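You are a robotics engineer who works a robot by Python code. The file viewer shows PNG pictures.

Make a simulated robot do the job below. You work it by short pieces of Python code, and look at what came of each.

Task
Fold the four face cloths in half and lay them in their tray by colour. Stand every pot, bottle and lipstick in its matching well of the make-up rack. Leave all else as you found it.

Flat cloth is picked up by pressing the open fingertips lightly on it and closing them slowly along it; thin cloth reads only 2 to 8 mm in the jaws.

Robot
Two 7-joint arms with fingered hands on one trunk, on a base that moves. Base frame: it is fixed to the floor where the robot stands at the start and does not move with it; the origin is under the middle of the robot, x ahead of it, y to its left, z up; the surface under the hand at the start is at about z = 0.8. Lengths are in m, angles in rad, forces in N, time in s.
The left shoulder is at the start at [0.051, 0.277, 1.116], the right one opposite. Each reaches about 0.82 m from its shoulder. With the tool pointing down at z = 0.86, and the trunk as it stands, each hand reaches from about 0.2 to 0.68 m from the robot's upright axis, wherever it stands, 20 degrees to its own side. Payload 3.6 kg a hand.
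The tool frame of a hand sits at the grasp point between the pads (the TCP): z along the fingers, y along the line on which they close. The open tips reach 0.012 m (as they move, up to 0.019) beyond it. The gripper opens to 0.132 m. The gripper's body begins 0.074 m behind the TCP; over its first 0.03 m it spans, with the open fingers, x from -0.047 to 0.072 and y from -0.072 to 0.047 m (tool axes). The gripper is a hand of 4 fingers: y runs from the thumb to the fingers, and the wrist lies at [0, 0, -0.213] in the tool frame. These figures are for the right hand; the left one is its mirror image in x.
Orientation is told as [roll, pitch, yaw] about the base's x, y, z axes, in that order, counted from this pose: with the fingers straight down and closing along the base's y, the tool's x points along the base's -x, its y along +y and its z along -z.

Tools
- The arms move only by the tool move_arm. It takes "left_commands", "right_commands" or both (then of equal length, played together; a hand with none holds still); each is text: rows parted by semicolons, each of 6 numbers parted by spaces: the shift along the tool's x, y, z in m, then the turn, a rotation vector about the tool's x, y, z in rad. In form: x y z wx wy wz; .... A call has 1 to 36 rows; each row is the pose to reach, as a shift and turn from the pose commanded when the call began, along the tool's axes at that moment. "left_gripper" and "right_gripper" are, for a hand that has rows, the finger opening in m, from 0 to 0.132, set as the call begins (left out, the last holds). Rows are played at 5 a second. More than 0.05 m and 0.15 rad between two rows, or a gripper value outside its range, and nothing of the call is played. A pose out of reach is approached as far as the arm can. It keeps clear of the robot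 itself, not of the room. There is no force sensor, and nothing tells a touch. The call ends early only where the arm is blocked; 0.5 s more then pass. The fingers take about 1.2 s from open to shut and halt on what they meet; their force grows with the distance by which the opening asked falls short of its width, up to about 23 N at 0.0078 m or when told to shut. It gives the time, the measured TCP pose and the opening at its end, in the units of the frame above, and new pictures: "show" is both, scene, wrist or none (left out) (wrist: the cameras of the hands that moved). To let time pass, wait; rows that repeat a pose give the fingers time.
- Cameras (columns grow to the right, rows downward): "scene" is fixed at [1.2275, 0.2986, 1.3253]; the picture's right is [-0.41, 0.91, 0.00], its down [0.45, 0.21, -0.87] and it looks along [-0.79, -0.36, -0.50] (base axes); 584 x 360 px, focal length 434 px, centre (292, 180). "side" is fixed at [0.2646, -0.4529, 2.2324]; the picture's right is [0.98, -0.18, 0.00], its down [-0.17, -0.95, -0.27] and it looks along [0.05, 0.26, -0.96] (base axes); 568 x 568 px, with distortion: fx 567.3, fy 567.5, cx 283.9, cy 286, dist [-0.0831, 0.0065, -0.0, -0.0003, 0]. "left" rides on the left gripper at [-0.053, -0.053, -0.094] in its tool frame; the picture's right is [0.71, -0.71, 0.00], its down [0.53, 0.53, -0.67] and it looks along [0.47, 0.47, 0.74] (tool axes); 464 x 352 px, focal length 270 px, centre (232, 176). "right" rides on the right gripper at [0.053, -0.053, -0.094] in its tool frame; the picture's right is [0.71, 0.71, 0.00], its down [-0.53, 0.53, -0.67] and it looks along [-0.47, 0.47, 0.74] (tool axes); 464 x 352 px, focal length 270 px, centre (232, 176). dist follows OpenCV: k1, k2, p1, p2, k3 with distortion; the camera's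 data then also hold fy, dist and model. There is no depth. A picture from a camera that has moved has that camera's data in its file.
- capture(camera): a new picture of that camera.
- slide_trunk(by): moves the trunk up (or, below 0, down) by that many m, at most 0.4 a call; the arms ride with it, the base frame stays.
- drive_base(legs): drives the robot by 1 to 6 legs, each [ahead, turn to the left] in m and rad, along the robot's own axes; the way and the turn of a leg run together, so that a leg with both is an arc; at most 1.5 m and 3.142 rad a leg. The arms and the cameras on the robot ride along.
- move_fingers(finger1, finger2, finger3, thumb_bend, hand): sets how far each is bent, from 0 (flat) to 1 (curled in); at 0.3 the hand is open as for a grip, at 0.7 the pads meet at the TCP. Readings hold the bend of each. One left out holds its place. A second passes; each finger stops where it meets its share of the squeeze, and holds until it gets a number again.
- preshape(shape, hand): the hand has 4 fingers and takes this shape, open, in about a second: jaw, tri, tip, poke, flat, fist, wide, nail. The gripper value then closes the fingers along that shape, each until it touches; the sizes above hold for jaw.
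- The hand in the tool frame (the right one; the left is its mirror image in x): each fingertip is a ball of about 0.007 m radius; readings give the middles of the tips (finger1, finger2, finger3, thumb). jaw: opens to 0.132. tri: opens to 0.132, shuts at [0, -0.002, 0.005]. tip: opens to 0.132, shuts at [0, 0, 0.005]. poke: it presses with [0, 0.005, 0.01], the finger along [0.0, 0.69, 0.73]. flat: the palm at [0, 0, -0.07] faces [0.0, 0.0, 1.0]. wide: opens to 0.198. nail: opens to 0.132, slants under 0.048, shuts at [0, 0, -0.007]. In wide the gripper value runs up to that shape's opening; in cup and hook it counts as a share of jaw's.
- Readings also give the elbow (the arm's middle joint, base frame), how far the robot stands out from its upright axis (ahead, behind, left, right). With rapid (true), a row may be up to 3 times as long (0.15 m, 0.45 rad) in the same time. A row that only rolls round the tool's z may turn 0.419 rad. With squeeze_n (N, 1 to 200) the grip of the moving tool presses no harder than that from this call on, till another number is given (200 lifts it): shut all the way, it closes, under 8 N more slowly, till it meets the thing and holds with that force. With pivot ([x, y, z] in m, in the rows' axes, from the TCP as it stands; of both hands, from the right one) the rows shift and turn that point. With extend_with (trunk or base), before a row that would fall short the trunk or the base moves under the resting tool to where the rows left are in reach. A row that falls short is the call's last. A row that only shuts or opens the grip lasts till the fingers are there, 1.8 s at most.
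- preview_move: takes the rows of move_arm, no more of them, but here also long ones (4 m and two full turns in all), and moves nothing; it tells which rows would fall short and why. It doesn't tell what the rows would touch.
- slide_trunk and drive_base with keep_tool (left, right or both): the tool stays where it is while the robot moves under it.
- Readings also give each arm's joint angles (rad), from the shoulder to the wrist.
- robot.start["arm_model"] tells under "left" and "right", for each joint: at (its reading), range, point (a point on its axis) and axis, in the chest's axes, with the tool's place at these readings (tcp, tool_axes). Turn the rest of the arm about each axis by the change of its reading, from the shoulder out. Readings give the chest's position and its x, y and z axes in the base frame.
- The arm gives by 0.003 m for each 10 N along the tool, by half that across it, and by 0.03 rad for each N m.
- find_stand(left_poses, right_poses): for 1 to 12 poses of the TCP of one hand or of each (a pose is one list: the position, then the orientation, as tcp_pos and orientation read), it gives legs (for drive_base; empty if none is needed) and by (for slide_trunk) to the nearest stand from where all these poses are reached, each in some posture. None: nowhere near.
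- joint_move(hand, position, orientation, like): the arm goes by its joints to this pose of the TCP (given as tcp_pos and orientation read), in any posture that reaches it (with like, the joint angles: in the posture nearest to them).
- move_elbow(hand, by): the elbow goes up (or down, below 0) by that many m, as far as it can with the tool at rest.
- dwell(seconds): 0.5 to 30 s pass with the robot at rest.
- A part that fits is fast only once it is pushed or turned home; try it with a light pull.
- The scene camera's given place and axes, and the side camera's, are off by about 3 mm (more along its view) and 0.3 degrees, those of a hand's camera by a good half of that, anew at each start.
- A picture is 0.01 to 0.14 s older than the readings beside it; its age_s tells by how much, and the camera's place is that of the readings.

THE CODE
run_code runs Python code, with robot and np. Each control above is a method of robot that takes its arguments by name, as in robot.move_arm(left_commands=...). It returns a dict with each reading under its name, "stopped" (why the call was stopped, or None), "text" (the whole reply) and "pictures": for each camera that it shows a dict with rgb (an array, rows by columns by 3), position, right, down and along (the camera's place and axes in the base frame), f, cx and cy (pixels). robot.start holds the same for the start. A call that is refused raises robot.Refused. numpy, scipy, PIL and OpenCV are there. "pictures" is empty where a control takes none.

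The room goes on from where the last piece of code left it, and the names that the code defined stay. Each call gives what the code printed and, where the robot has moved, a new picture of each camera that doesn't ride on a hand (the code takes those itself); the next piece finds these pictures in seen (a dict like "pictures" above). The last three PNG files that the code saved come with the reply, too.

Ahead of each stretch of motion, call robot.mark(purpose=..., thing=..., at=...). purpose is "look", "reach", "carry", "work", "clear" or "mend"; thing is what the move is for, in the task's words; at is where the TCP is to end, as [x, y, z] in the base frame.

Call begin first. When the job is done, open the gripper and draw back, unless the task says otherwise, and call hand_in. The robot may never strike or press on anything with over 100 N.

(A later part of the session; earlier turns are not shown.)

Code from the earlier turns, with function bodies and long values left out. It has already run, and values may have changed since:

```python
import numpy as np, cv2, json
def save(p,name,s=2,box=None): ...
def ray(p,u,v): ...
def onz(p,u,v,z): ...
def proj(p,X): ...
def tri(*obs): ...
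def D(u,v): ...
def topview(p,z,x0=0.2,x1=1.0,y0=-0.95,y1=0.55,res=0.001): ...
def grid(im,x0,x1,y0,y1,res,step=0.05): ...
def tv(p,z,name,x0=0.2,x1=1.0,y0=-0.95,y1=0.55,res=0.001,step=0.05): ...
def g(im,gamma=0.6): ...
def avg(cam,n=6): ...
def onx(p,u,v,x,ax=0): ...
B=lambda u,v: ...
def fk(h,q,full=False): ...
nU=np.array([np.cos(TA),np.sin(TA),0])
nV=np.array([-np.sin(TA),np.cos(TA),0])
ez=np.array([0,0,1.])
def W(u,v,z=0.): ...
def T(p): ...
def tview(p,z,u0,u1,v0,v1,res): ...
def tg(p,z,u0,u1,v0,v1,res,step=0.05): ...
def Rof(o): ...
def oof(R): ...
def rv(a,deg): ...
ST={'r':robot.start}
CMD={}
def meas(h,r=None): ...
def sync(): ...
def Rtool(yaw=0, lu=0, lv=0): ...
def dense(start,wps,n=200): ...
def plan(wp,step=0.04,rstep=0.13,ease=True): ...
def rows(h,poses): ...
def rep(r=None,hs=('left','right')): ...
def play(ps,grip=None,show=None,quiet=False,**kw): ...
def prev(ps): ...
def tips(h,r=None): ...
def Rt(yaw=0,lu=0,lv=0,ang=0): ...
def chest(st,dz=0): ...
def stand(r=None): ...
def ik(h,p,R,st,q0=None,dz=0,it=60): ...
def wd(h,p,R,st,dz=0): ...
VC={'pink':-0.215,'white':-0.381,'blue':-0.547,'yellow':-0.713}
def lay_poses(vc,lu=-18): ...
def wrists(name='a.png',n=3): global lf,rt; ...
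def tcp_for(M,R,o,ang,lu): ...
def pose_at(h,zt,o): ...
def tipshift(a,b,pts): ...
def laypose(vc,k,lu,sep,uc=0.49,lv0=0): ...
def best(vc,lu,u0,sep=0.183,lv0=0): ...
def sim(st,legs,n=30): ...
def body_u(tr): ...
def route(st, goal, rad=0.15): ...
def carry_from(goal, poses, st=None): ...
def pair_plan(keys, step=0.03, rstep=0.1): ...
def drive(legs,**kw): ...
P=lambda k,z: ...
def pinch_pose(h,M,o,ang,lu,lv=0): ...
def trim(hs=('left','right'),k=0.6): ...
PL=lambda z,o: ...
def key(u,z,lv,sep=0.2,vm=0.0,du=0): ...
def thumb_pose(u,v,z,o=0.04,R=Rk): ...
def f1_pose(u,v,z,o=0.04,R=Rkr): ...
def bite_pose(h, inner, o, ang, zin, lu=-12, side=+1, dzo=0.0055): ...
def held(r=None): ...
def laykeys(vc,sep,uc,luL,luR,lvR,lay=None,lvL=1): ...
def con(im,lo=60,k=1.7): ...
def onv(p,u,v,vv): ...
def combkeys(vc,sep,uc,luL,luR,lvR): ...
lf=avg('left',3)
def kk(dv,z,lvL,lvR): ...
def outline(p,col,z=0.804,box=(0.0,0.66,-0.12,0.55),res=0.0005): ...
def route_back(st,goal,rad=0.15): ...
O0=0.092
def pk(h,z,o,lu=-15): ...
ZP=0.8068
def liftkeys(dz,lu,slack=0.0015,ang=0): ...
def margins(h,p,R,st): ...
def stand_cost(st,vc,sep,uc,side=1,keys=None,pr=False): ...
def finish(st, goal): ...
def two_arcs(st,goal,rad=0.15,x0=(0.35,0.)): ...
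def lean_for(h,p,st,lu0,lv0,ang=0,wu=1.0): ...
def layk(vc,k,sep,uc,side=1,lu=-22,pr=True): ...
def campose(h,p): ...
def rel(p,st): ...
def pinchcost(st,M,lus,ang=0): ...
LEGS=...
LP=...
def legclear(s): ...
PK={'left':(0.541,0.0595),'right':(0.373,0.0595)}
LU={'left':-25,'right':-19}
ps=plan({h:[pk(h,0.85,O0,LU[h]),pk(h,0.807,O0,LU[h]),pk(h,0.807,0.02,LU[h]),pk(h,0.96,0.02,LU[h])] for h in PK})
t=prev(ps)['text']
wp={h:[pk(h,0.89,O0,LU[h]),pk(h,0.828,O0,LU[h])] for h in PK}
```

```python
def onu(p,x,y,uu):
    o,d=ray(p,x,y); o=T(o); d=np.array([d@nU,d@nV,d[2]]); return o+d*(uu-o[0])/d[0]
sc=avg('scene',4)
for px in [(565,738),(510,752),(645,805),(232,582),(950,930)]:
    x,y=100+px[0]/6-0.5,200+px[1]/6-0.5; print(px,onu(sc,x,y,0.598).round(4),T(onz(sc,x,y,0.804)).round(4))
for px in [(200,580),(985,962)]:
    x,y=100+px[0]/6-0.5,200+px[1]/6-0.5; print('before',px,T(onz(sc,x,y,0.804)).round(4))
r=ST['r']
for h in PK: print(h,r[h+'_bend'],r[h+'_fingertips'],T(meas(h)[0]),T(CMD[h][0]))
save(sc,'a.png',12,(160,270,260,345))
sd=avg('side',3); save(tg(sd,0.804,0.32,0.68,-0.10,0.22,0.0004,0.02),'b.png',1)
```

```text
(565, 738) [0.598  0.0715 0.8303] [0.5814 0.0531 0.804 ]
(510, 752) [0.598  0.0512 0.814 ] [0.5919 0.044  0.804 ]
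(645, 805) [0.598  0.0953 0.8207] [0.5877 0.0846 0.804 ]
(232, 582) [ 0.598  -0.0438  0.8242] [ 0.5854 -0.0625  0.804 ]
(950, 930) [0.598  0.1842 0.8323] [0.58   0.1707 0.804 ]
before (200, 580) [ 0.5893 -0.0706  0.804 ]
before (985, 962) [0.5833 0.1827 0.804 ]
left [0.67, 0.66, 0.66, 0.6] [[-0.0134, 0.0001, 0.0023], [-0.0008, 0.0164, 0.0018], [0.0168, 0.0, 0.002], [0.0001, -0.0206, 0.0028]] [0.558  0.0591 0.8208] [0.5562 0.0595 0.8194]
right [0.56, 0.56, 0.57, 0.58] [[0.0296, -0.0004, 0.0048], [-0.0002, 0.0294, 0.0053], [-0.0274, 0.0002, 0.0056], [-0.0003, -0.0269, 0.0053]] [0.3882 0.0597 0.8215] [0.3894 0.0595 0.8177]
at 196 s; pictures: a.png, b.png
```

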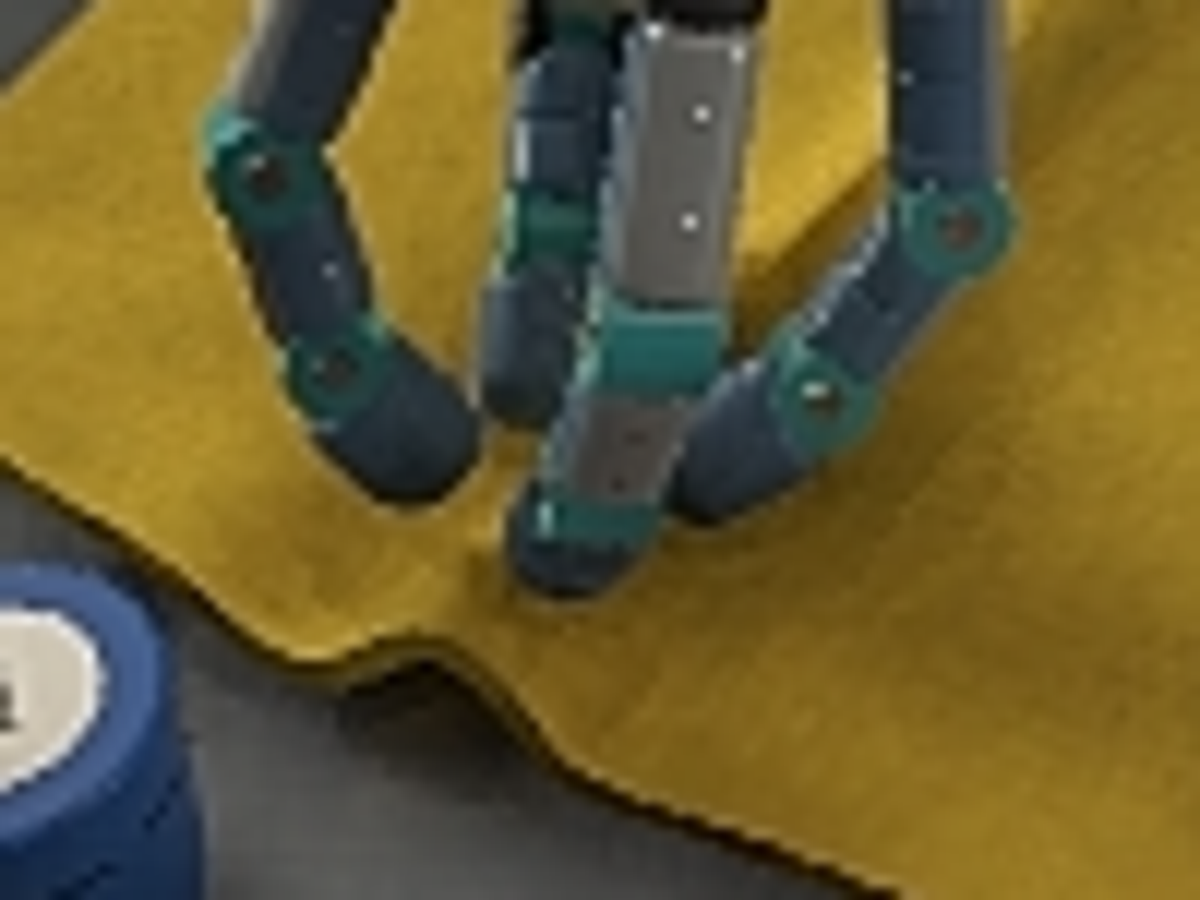

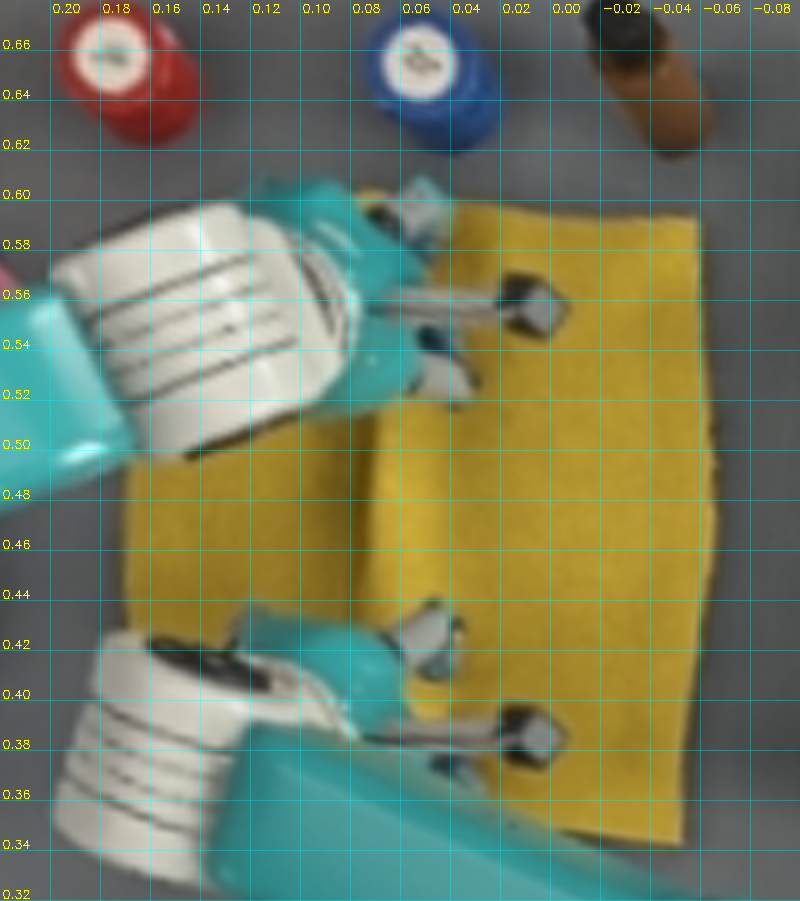

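```python
robot.mark(purpose='mend',thing='yellow face cloth',at=pk('left',0.807,0.02,LU['left'])[0].tolist())
L,Rr='left','right'
def show():
    r=ST['r']
    for h in PK: print(h,r[h+'_opening'],tips(h).round(4).tolist())
r=play({L:[pk(L,0.815,0.05,LU[L]),pk(L,0.817,0.074,LU[L])],Rr:[pk(Rr,0.8075,0.026,LU[Rr])]*2},grip={L:0.074,Rr:0.026},quiet=True); show()
r=play({L:[pk(L,0.812,0.074,LU[L]),pk(L,0.8078,0.074,LU[L])],Rr:[pk(Rr,0.8085,0.018,LU[Rr])]*2},grip={Rr:0.0},quiet=True); show()
for o in (0.062,0.05,0.038):
    r=play({L:[pk(L,0.8078,o,LU[L])]},grip={L:o},quiet=True); print(r['left_opening'],tips(L).round(4).tolist())
wrists('w.png',1); save(avg('scene',2),'a.png',6,(100,200,300,360))
```

```text
left 0.0742 [[0.5989, 0.0305, 0.8443], [0.5987, 0.0914, 0.8443], [0.543, 0.0908, 0.8183], [0.542, 0.0292, 0.818]]
right 0.0217 [[0.3758, 0.0492, 0.8132], [0.3753, 0.0698, 0.8134], [0.3937, 0.0677, 0.8197], [0.3961, 0.0491, 0.8186]]
left 0.0738 [[0.5973, 0.0293, 0.836], [0.5972, 0.0901, 0.8362], [0.5414, 0.0896, 0.8101], [0.5403, 0.0281, 0.8099]]
right 0.0191 [[0.3743, 0.0513, 0.813], [0.3736, 0.0674, 0.813], [0.3886, 0.0656, 0.8178], [0.3896, 0.0511, 0.8174]]
0.0599 [[0.5866, 0.0346, 0.8316], [0.5867, 0.0821, 0.8311], [0.5422, 0.0836, 0.8113], [0.5419, 0.0329, 0.8113]]
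0.0414 [[0.5762, 0.0428, 0.8234], [0.5766, 0.0769, 0.8244], [0.5465, 0.0762, 0.8107], [0.5445, 0.0416, 0.8098]]
0.0337 [[0.5662, 0.0489, 0.8223], [0.5665, 0.0704, 0.8229], [0.5466, 0.0695, 0.8143], [0.5441, 0.0452, 0.8121]]
at 201 s; pictures: scene, side, w.png, a.png
```

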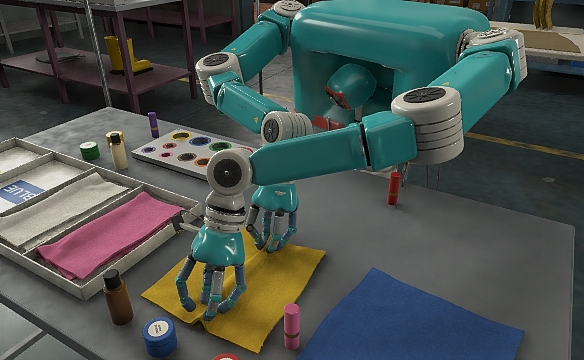

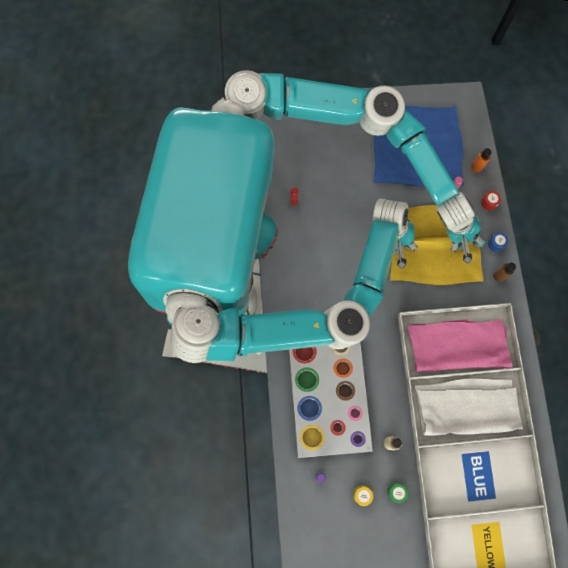

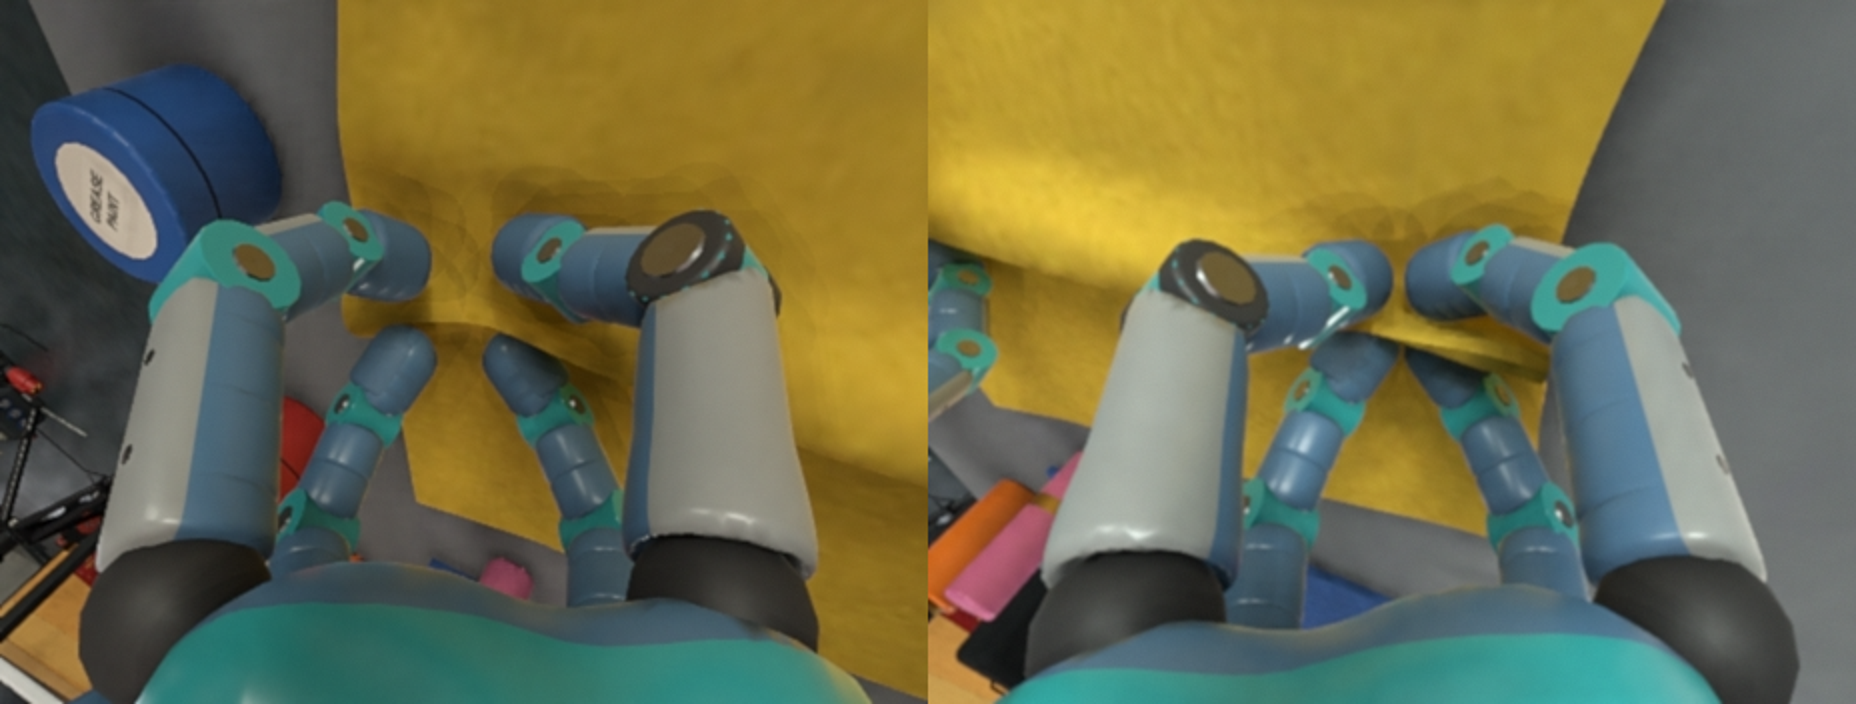

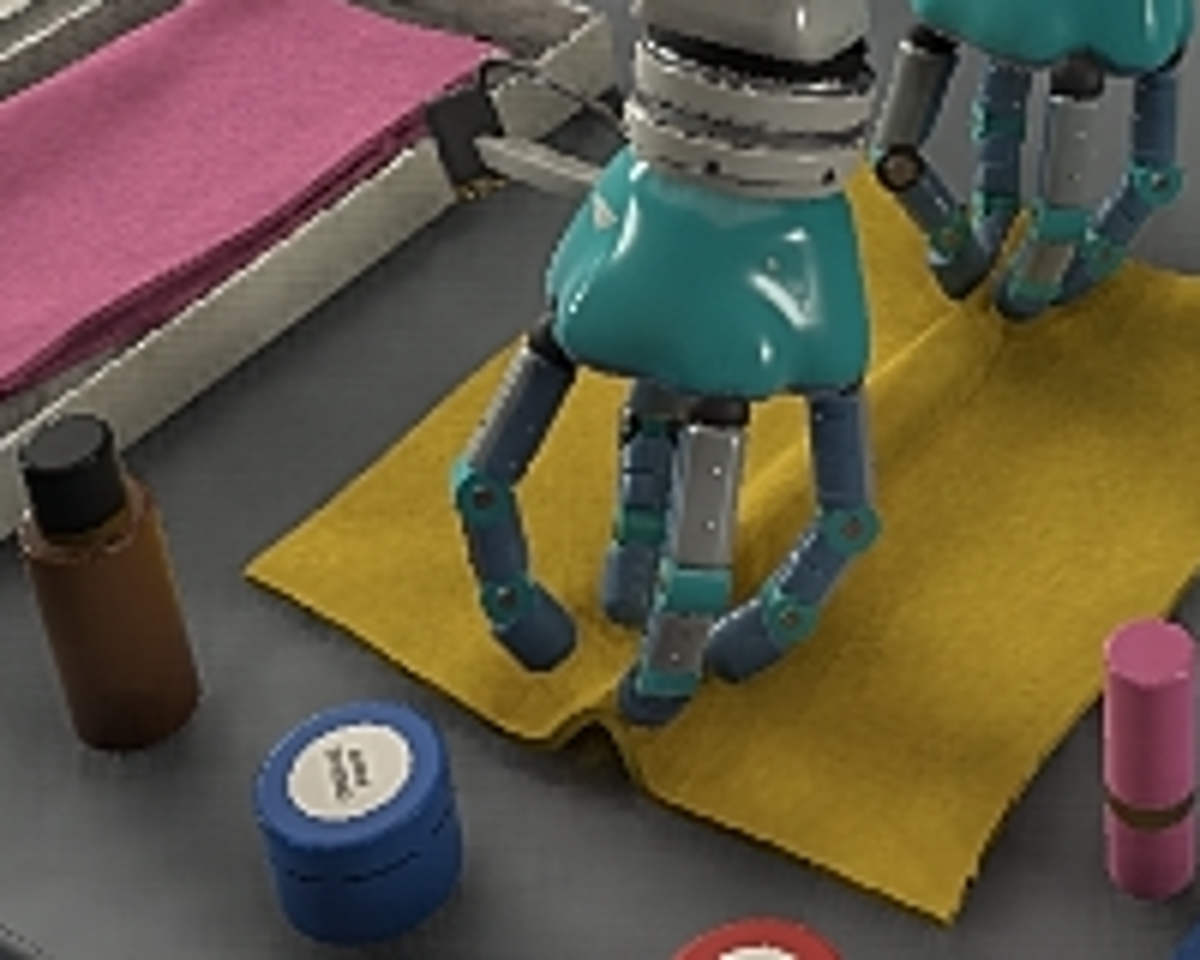

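```python
sc=avg('scene',4); wrists('w.png',3)
X,e=tri((sc,198.7,318.2),(lf,172.5,165)); print(T(X).round(4),e)
for px in [(246,574),(950,920)]:
    x,y=100+px[0]/6-0.5,200+px[1]/6-0.5; print(px,T(onz(sc,x,y,0.804)).round(4))
save(lf,'a.png',6,(140,80,330,230))
r=ST['r']
for h in PK: print(h,r[h+'_bend'],r[h+'_fingertips'],T(meas(h)[0]),T(CMD[h][0]))
sd=avg('side',3); save(tg(sd,0.804,0.32,0.68,-0.10,0.22,0.0004,0.02),'b.png',1)
```

```text
[0.5848 0.0686 0.825 ] [0.00022100539841517032, 0.0002210053984151197]
(246, 574) [ 0.5813 -0.0614  0.804 ]
(950, 920) [0.5777 0.1691 0.804 ]
left [0.67, 0.66, 0.66, 0.6] [[-0.0147, 0.0002, 0.0027], [0.0001, 0.0158, 0.0023], [0.0148, -0.0002, 0.0017], [-0.0001, -0.0196, 0.0027]] [0.5555 0.0592 0.8203] [0.5555 0.0595 0.8201]
right [0.69, 0.69, 0.7, 0.65] [[0.0105, -0.0001, 0.0033], [-0.0002, 0.0123, 0.003], [-0.009, -0.0006, 0.0028], [-0.0002, -0.0118, 0.0034]] [0.3807 0.059  0.8178] [0.3821 0.0595 0.8169]
at 201 s; pictures: w.png, a.png, b.png
```

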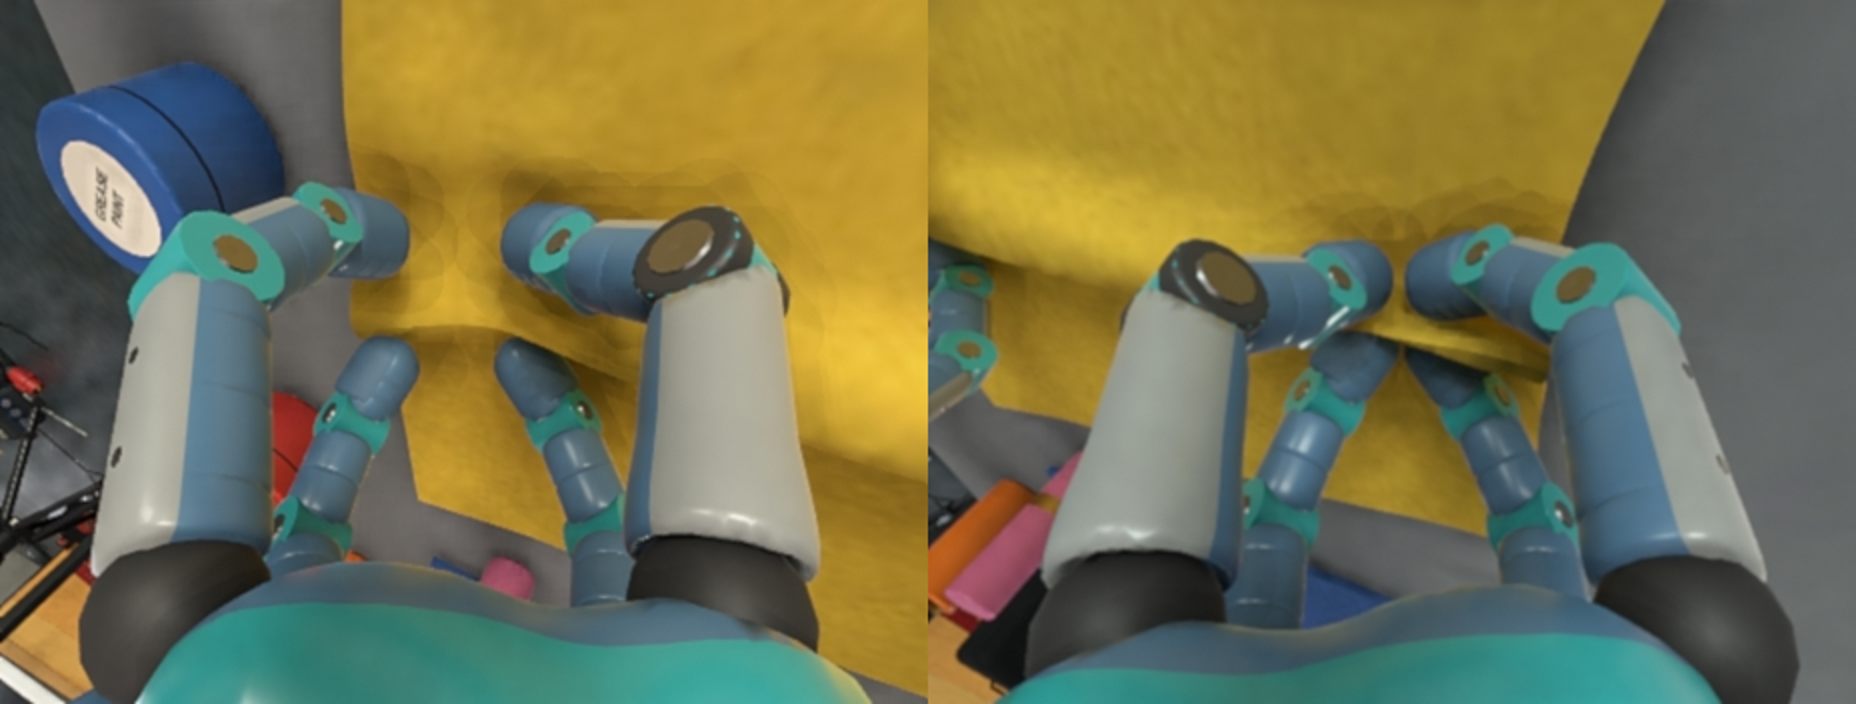

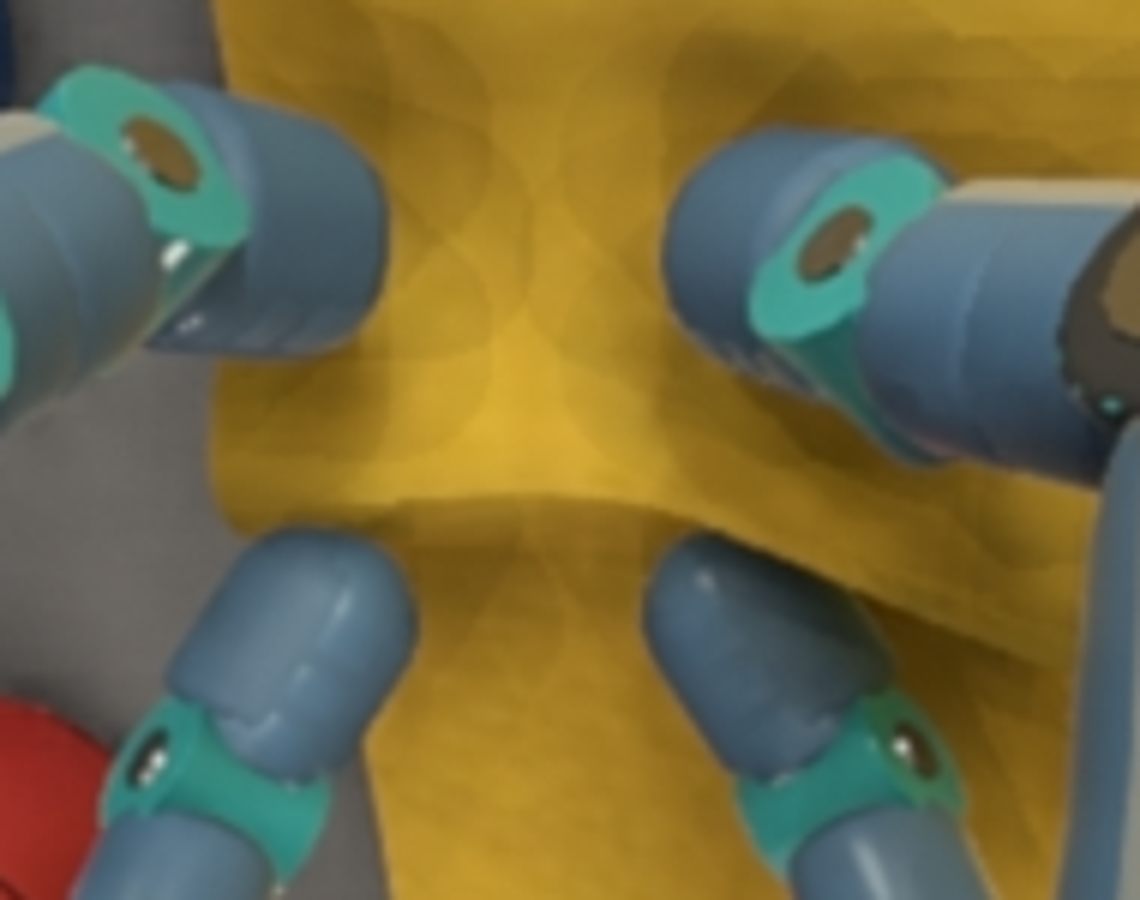

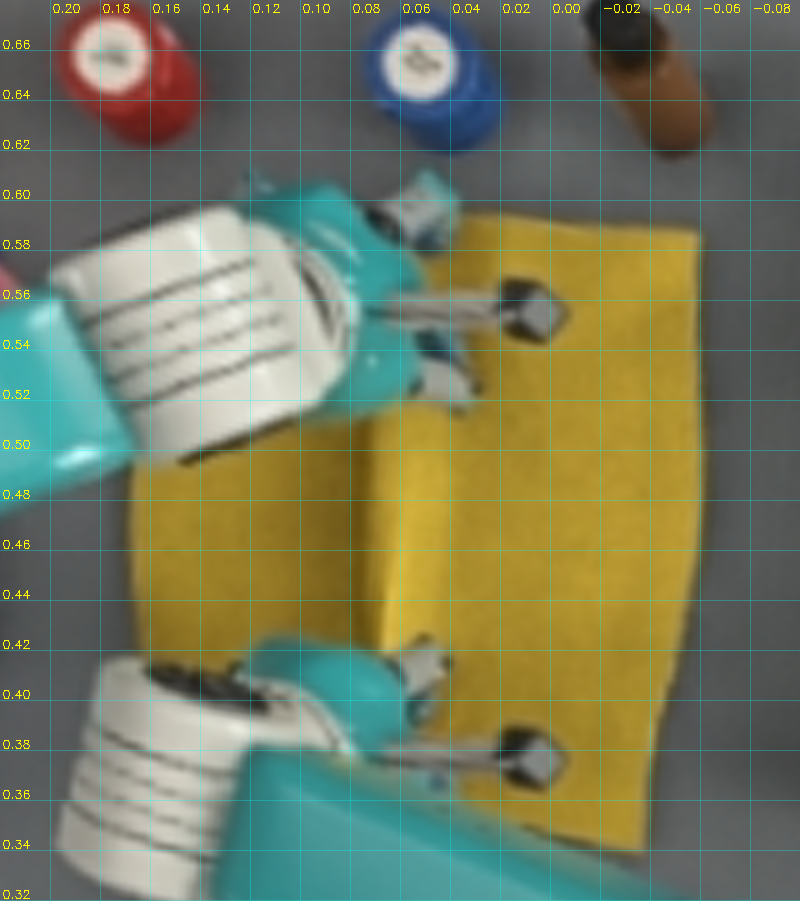

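```python
robot.mark(purpose='work',thing='yellow face cloth',at=pk('left',0.807,0.02,LU['left'])[0].tolist())
LU[L]=-22
r=play({L:[pk(L,0.8058,0.033,LU[L])]},quiet=True); print(r['left_opening'],tips(L).round(4).tolist())
r=play({L:[pk(L,0.8055,0.026,LU[L])]},grip={L:0.027},quiet=True); print(r['left_opening'],tips(L).round(4).tolist())
r=play({L:[pk(L,0.8062,0.018,LU[L])]*2},grip={L:0.0},quiet=True); print(r['left_opening'],tips(L).round(4).tolist())
wrists('w.png',1); save(avg('scene',2),'a.png',6,(100,200,300,360))
```

```text
0.0379 [[0.574, 0.0425, 0.8212], [0.5752, 0.0783, 0.8214], [0.5425, 0.0772, 0.8092], [0.5431, 0.0425, 0.8088]]
0.0264 [[0.5598, 0.0523, 0.8197], [0.5595, 0.064, 0.8179], [0.548, 0.0652, 0.8138], [0.5466, 0.05, 0.8118]]
0.0182 [[0.5565, 0.0544, 0.8173], [0.5557, 0.0643, 0.8172], [0.5451, 0.0659, 0.8114], [0.545, 0.0515, 0.8101]]
at 204 s; pictures: scene, side, w.png, a.png
```

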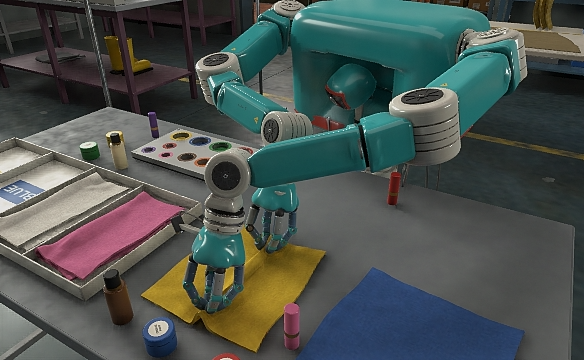

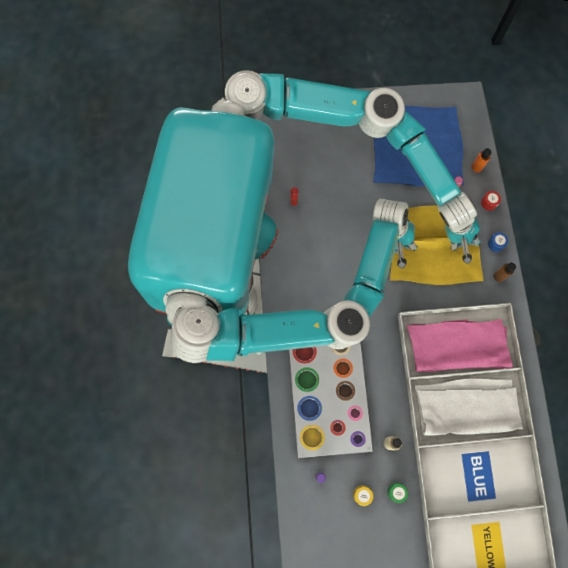

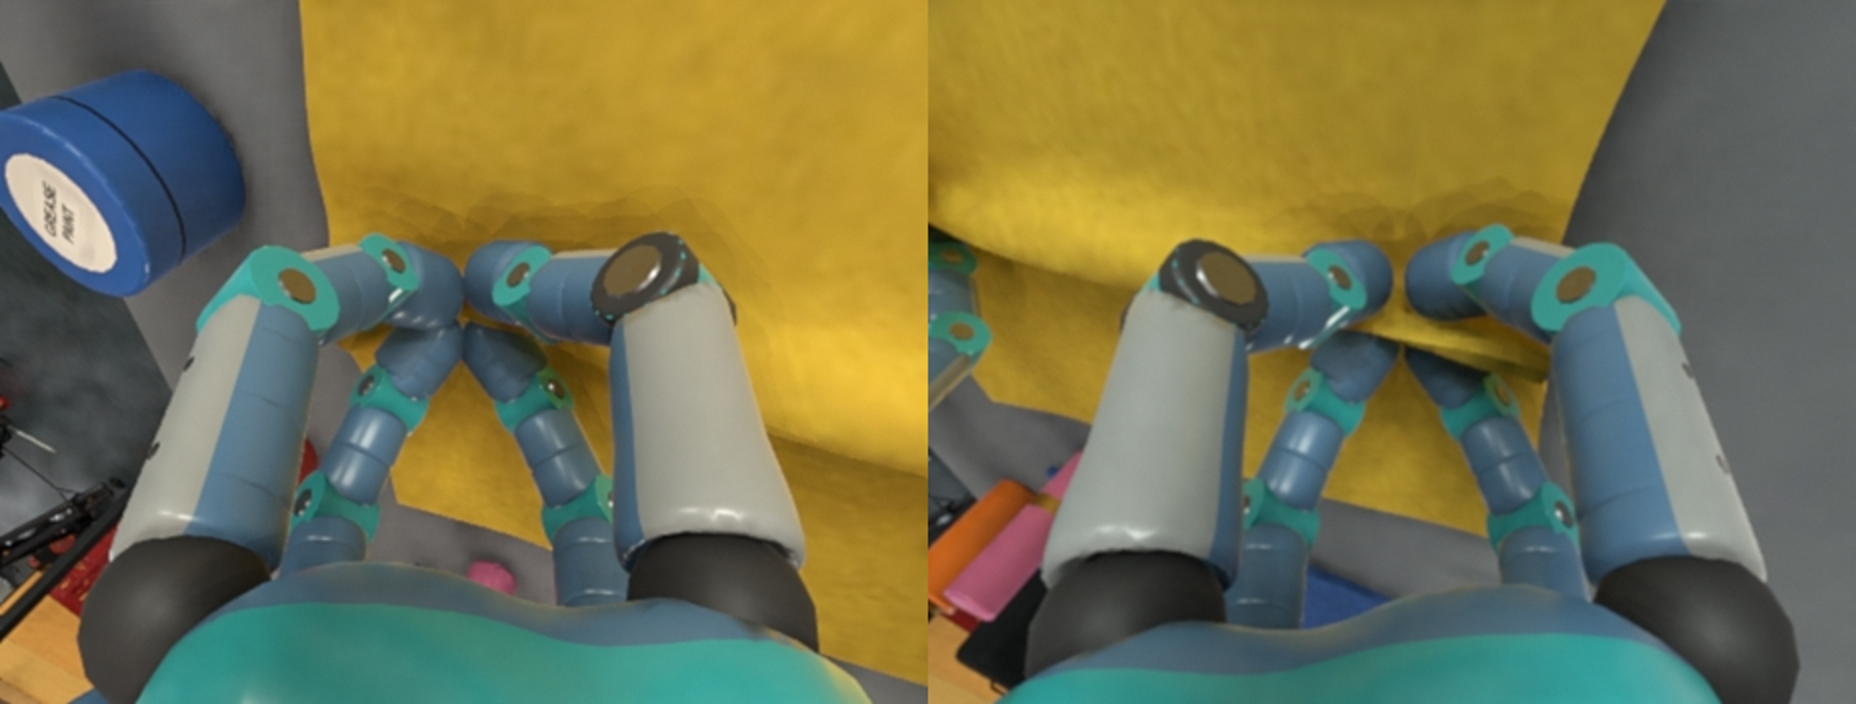

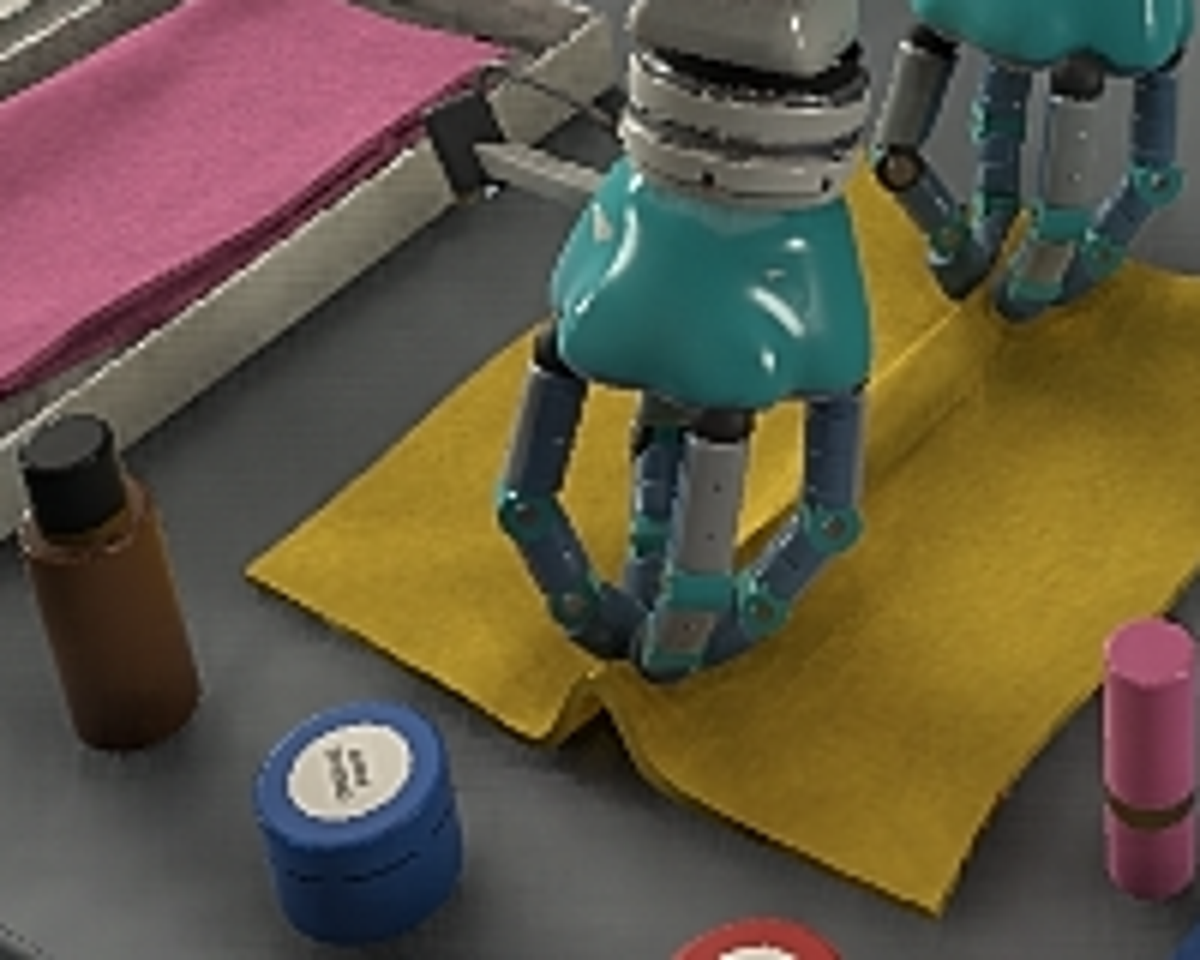

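```python
robot.mark(purpose='mend',thing='yellow face cloth',at=pk('left',0.82,0.02,LU['left'])[0].tolist())
ps=pair_plan([{h:(CMD[h][0]+0.04*ez,CMD[h][1]) for h in PK}],step=0.014)
r=play(ps,quiet=True); show()
wrists('w.png',1); save(avg('scene',2),'a.png',6,(100,200,300,360))
```

```text
left 0.0163 [[0.5552, 0.0547, 0.8564], [0.555, 0.0639, 0.8557], [0.545, 0.0662, 0.851], [0.5449, 0.0521, 0.8496]]
right 0.0173 [[0.3765, 0.0516, 0.8521], [0.3758, 0.0678, 0.8522], [0.3897, 0.065, 0.8572], [0.3916, 0.0509, 0.8571]]
at 205 s; pictures: scene, side, w.png, a.png
```

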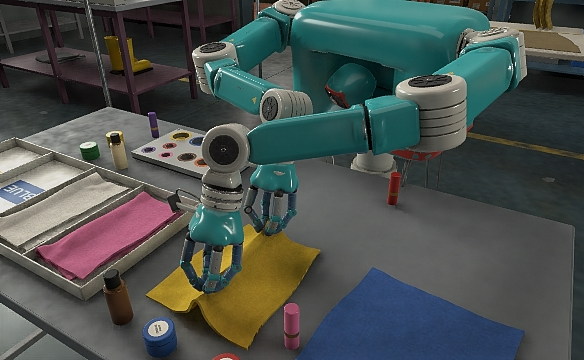

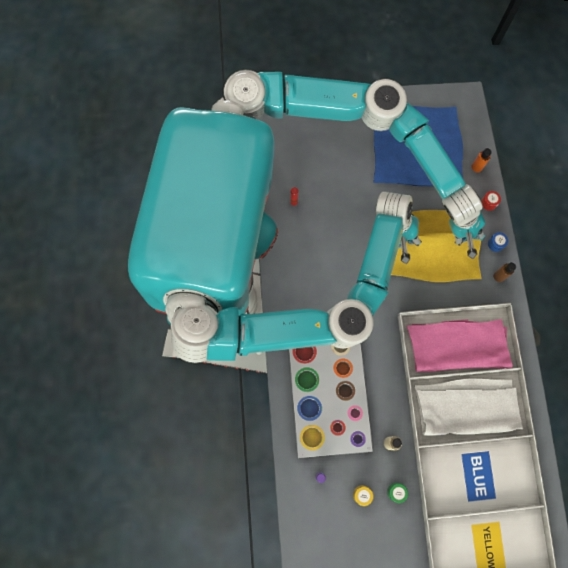

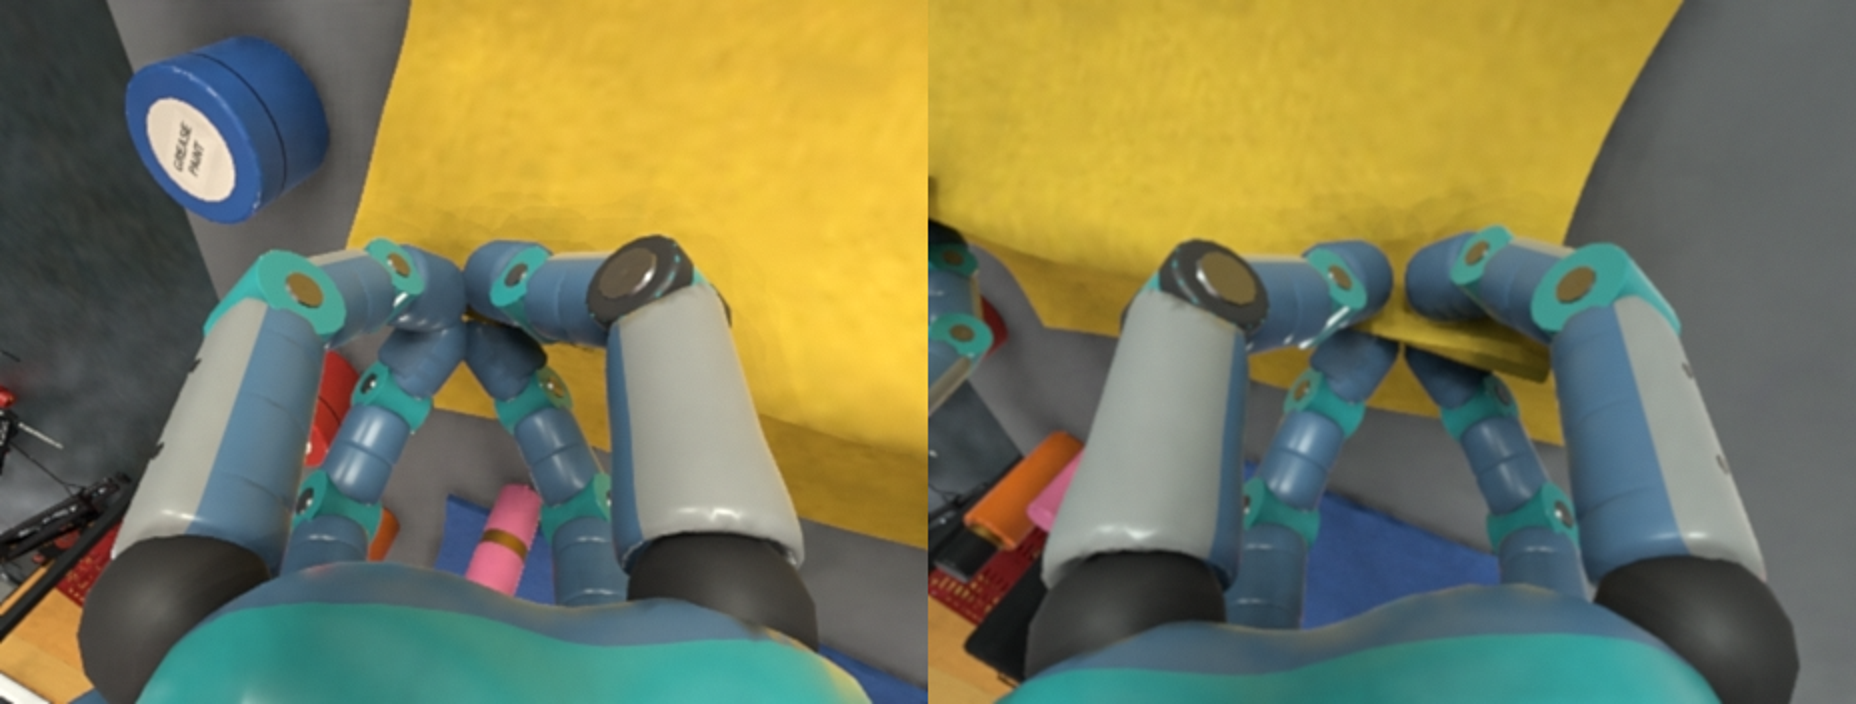

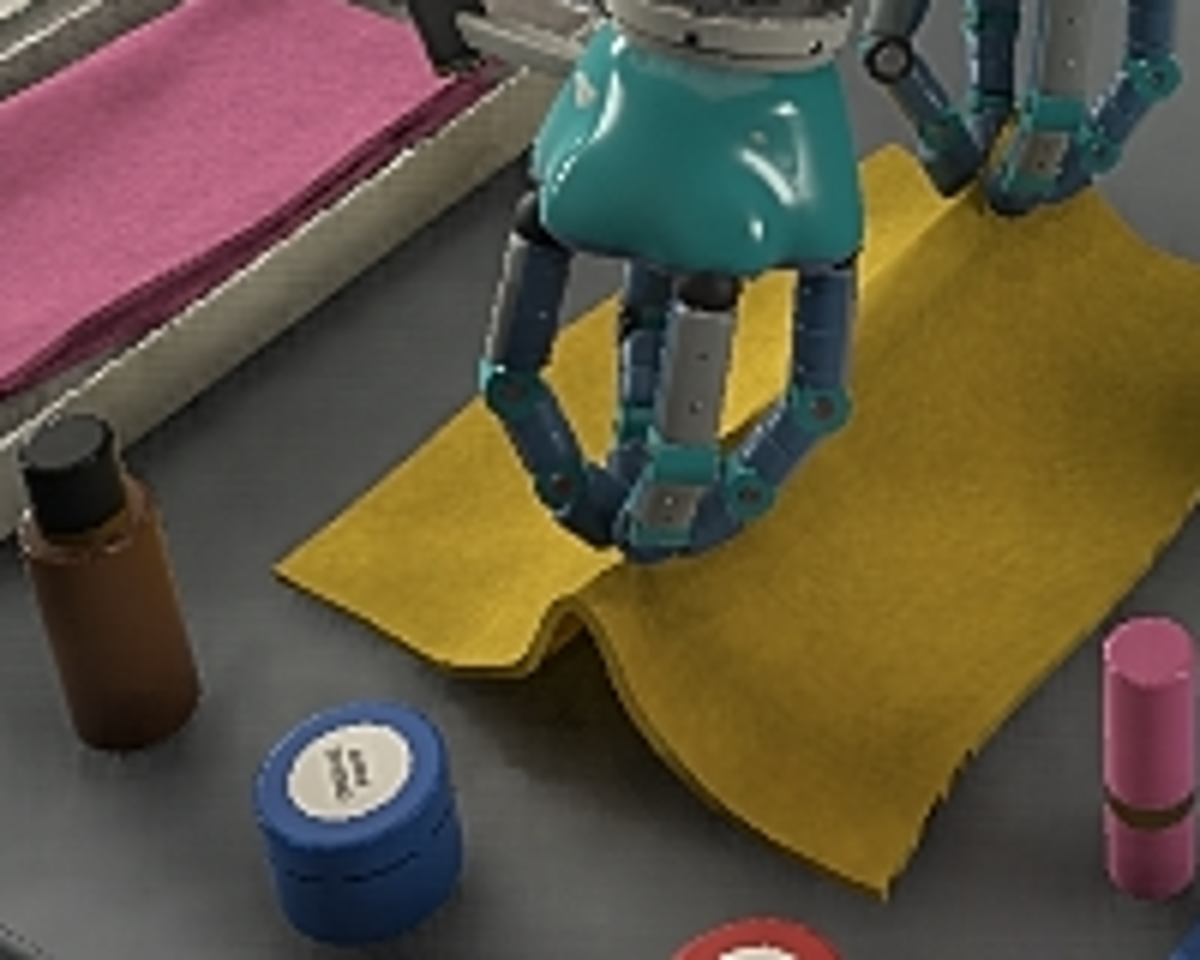

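```python
PK['left']=(0.545,0.060); LU[L]=-21
r=play({L:[pk(L,0.846,0.04,LU[L]),pk(L,0.838,0.062,LU[L]),pk(L,0.824,0.062,LU[L]),pk(L,0.813,0.062,LU[L]),pk(L,0.8105,0.062,LU[L])]},grip={L:0.062},quiet=True); show()
wrists('w.png',1); save(avg('scene',2),'a.png',6,(100,200,300,360))
```

```text
left 0.0615 [[0.5962, 0.0319, 0.831], [0.596, 0.0851, 0.8308], [0.5453, 0.086, 0.8117], [0.5459, 0.0324, 0.8112]]
right 0.0169 [[0.3765, 0.0517, 0.852], [0.3758, 0.0677, 0.8514], [0.3897, 0.0651, 0.8571], [0.3916, 0.051, 0.857]]
at 207 s; pictures: scene, side, w.png, a.png
```

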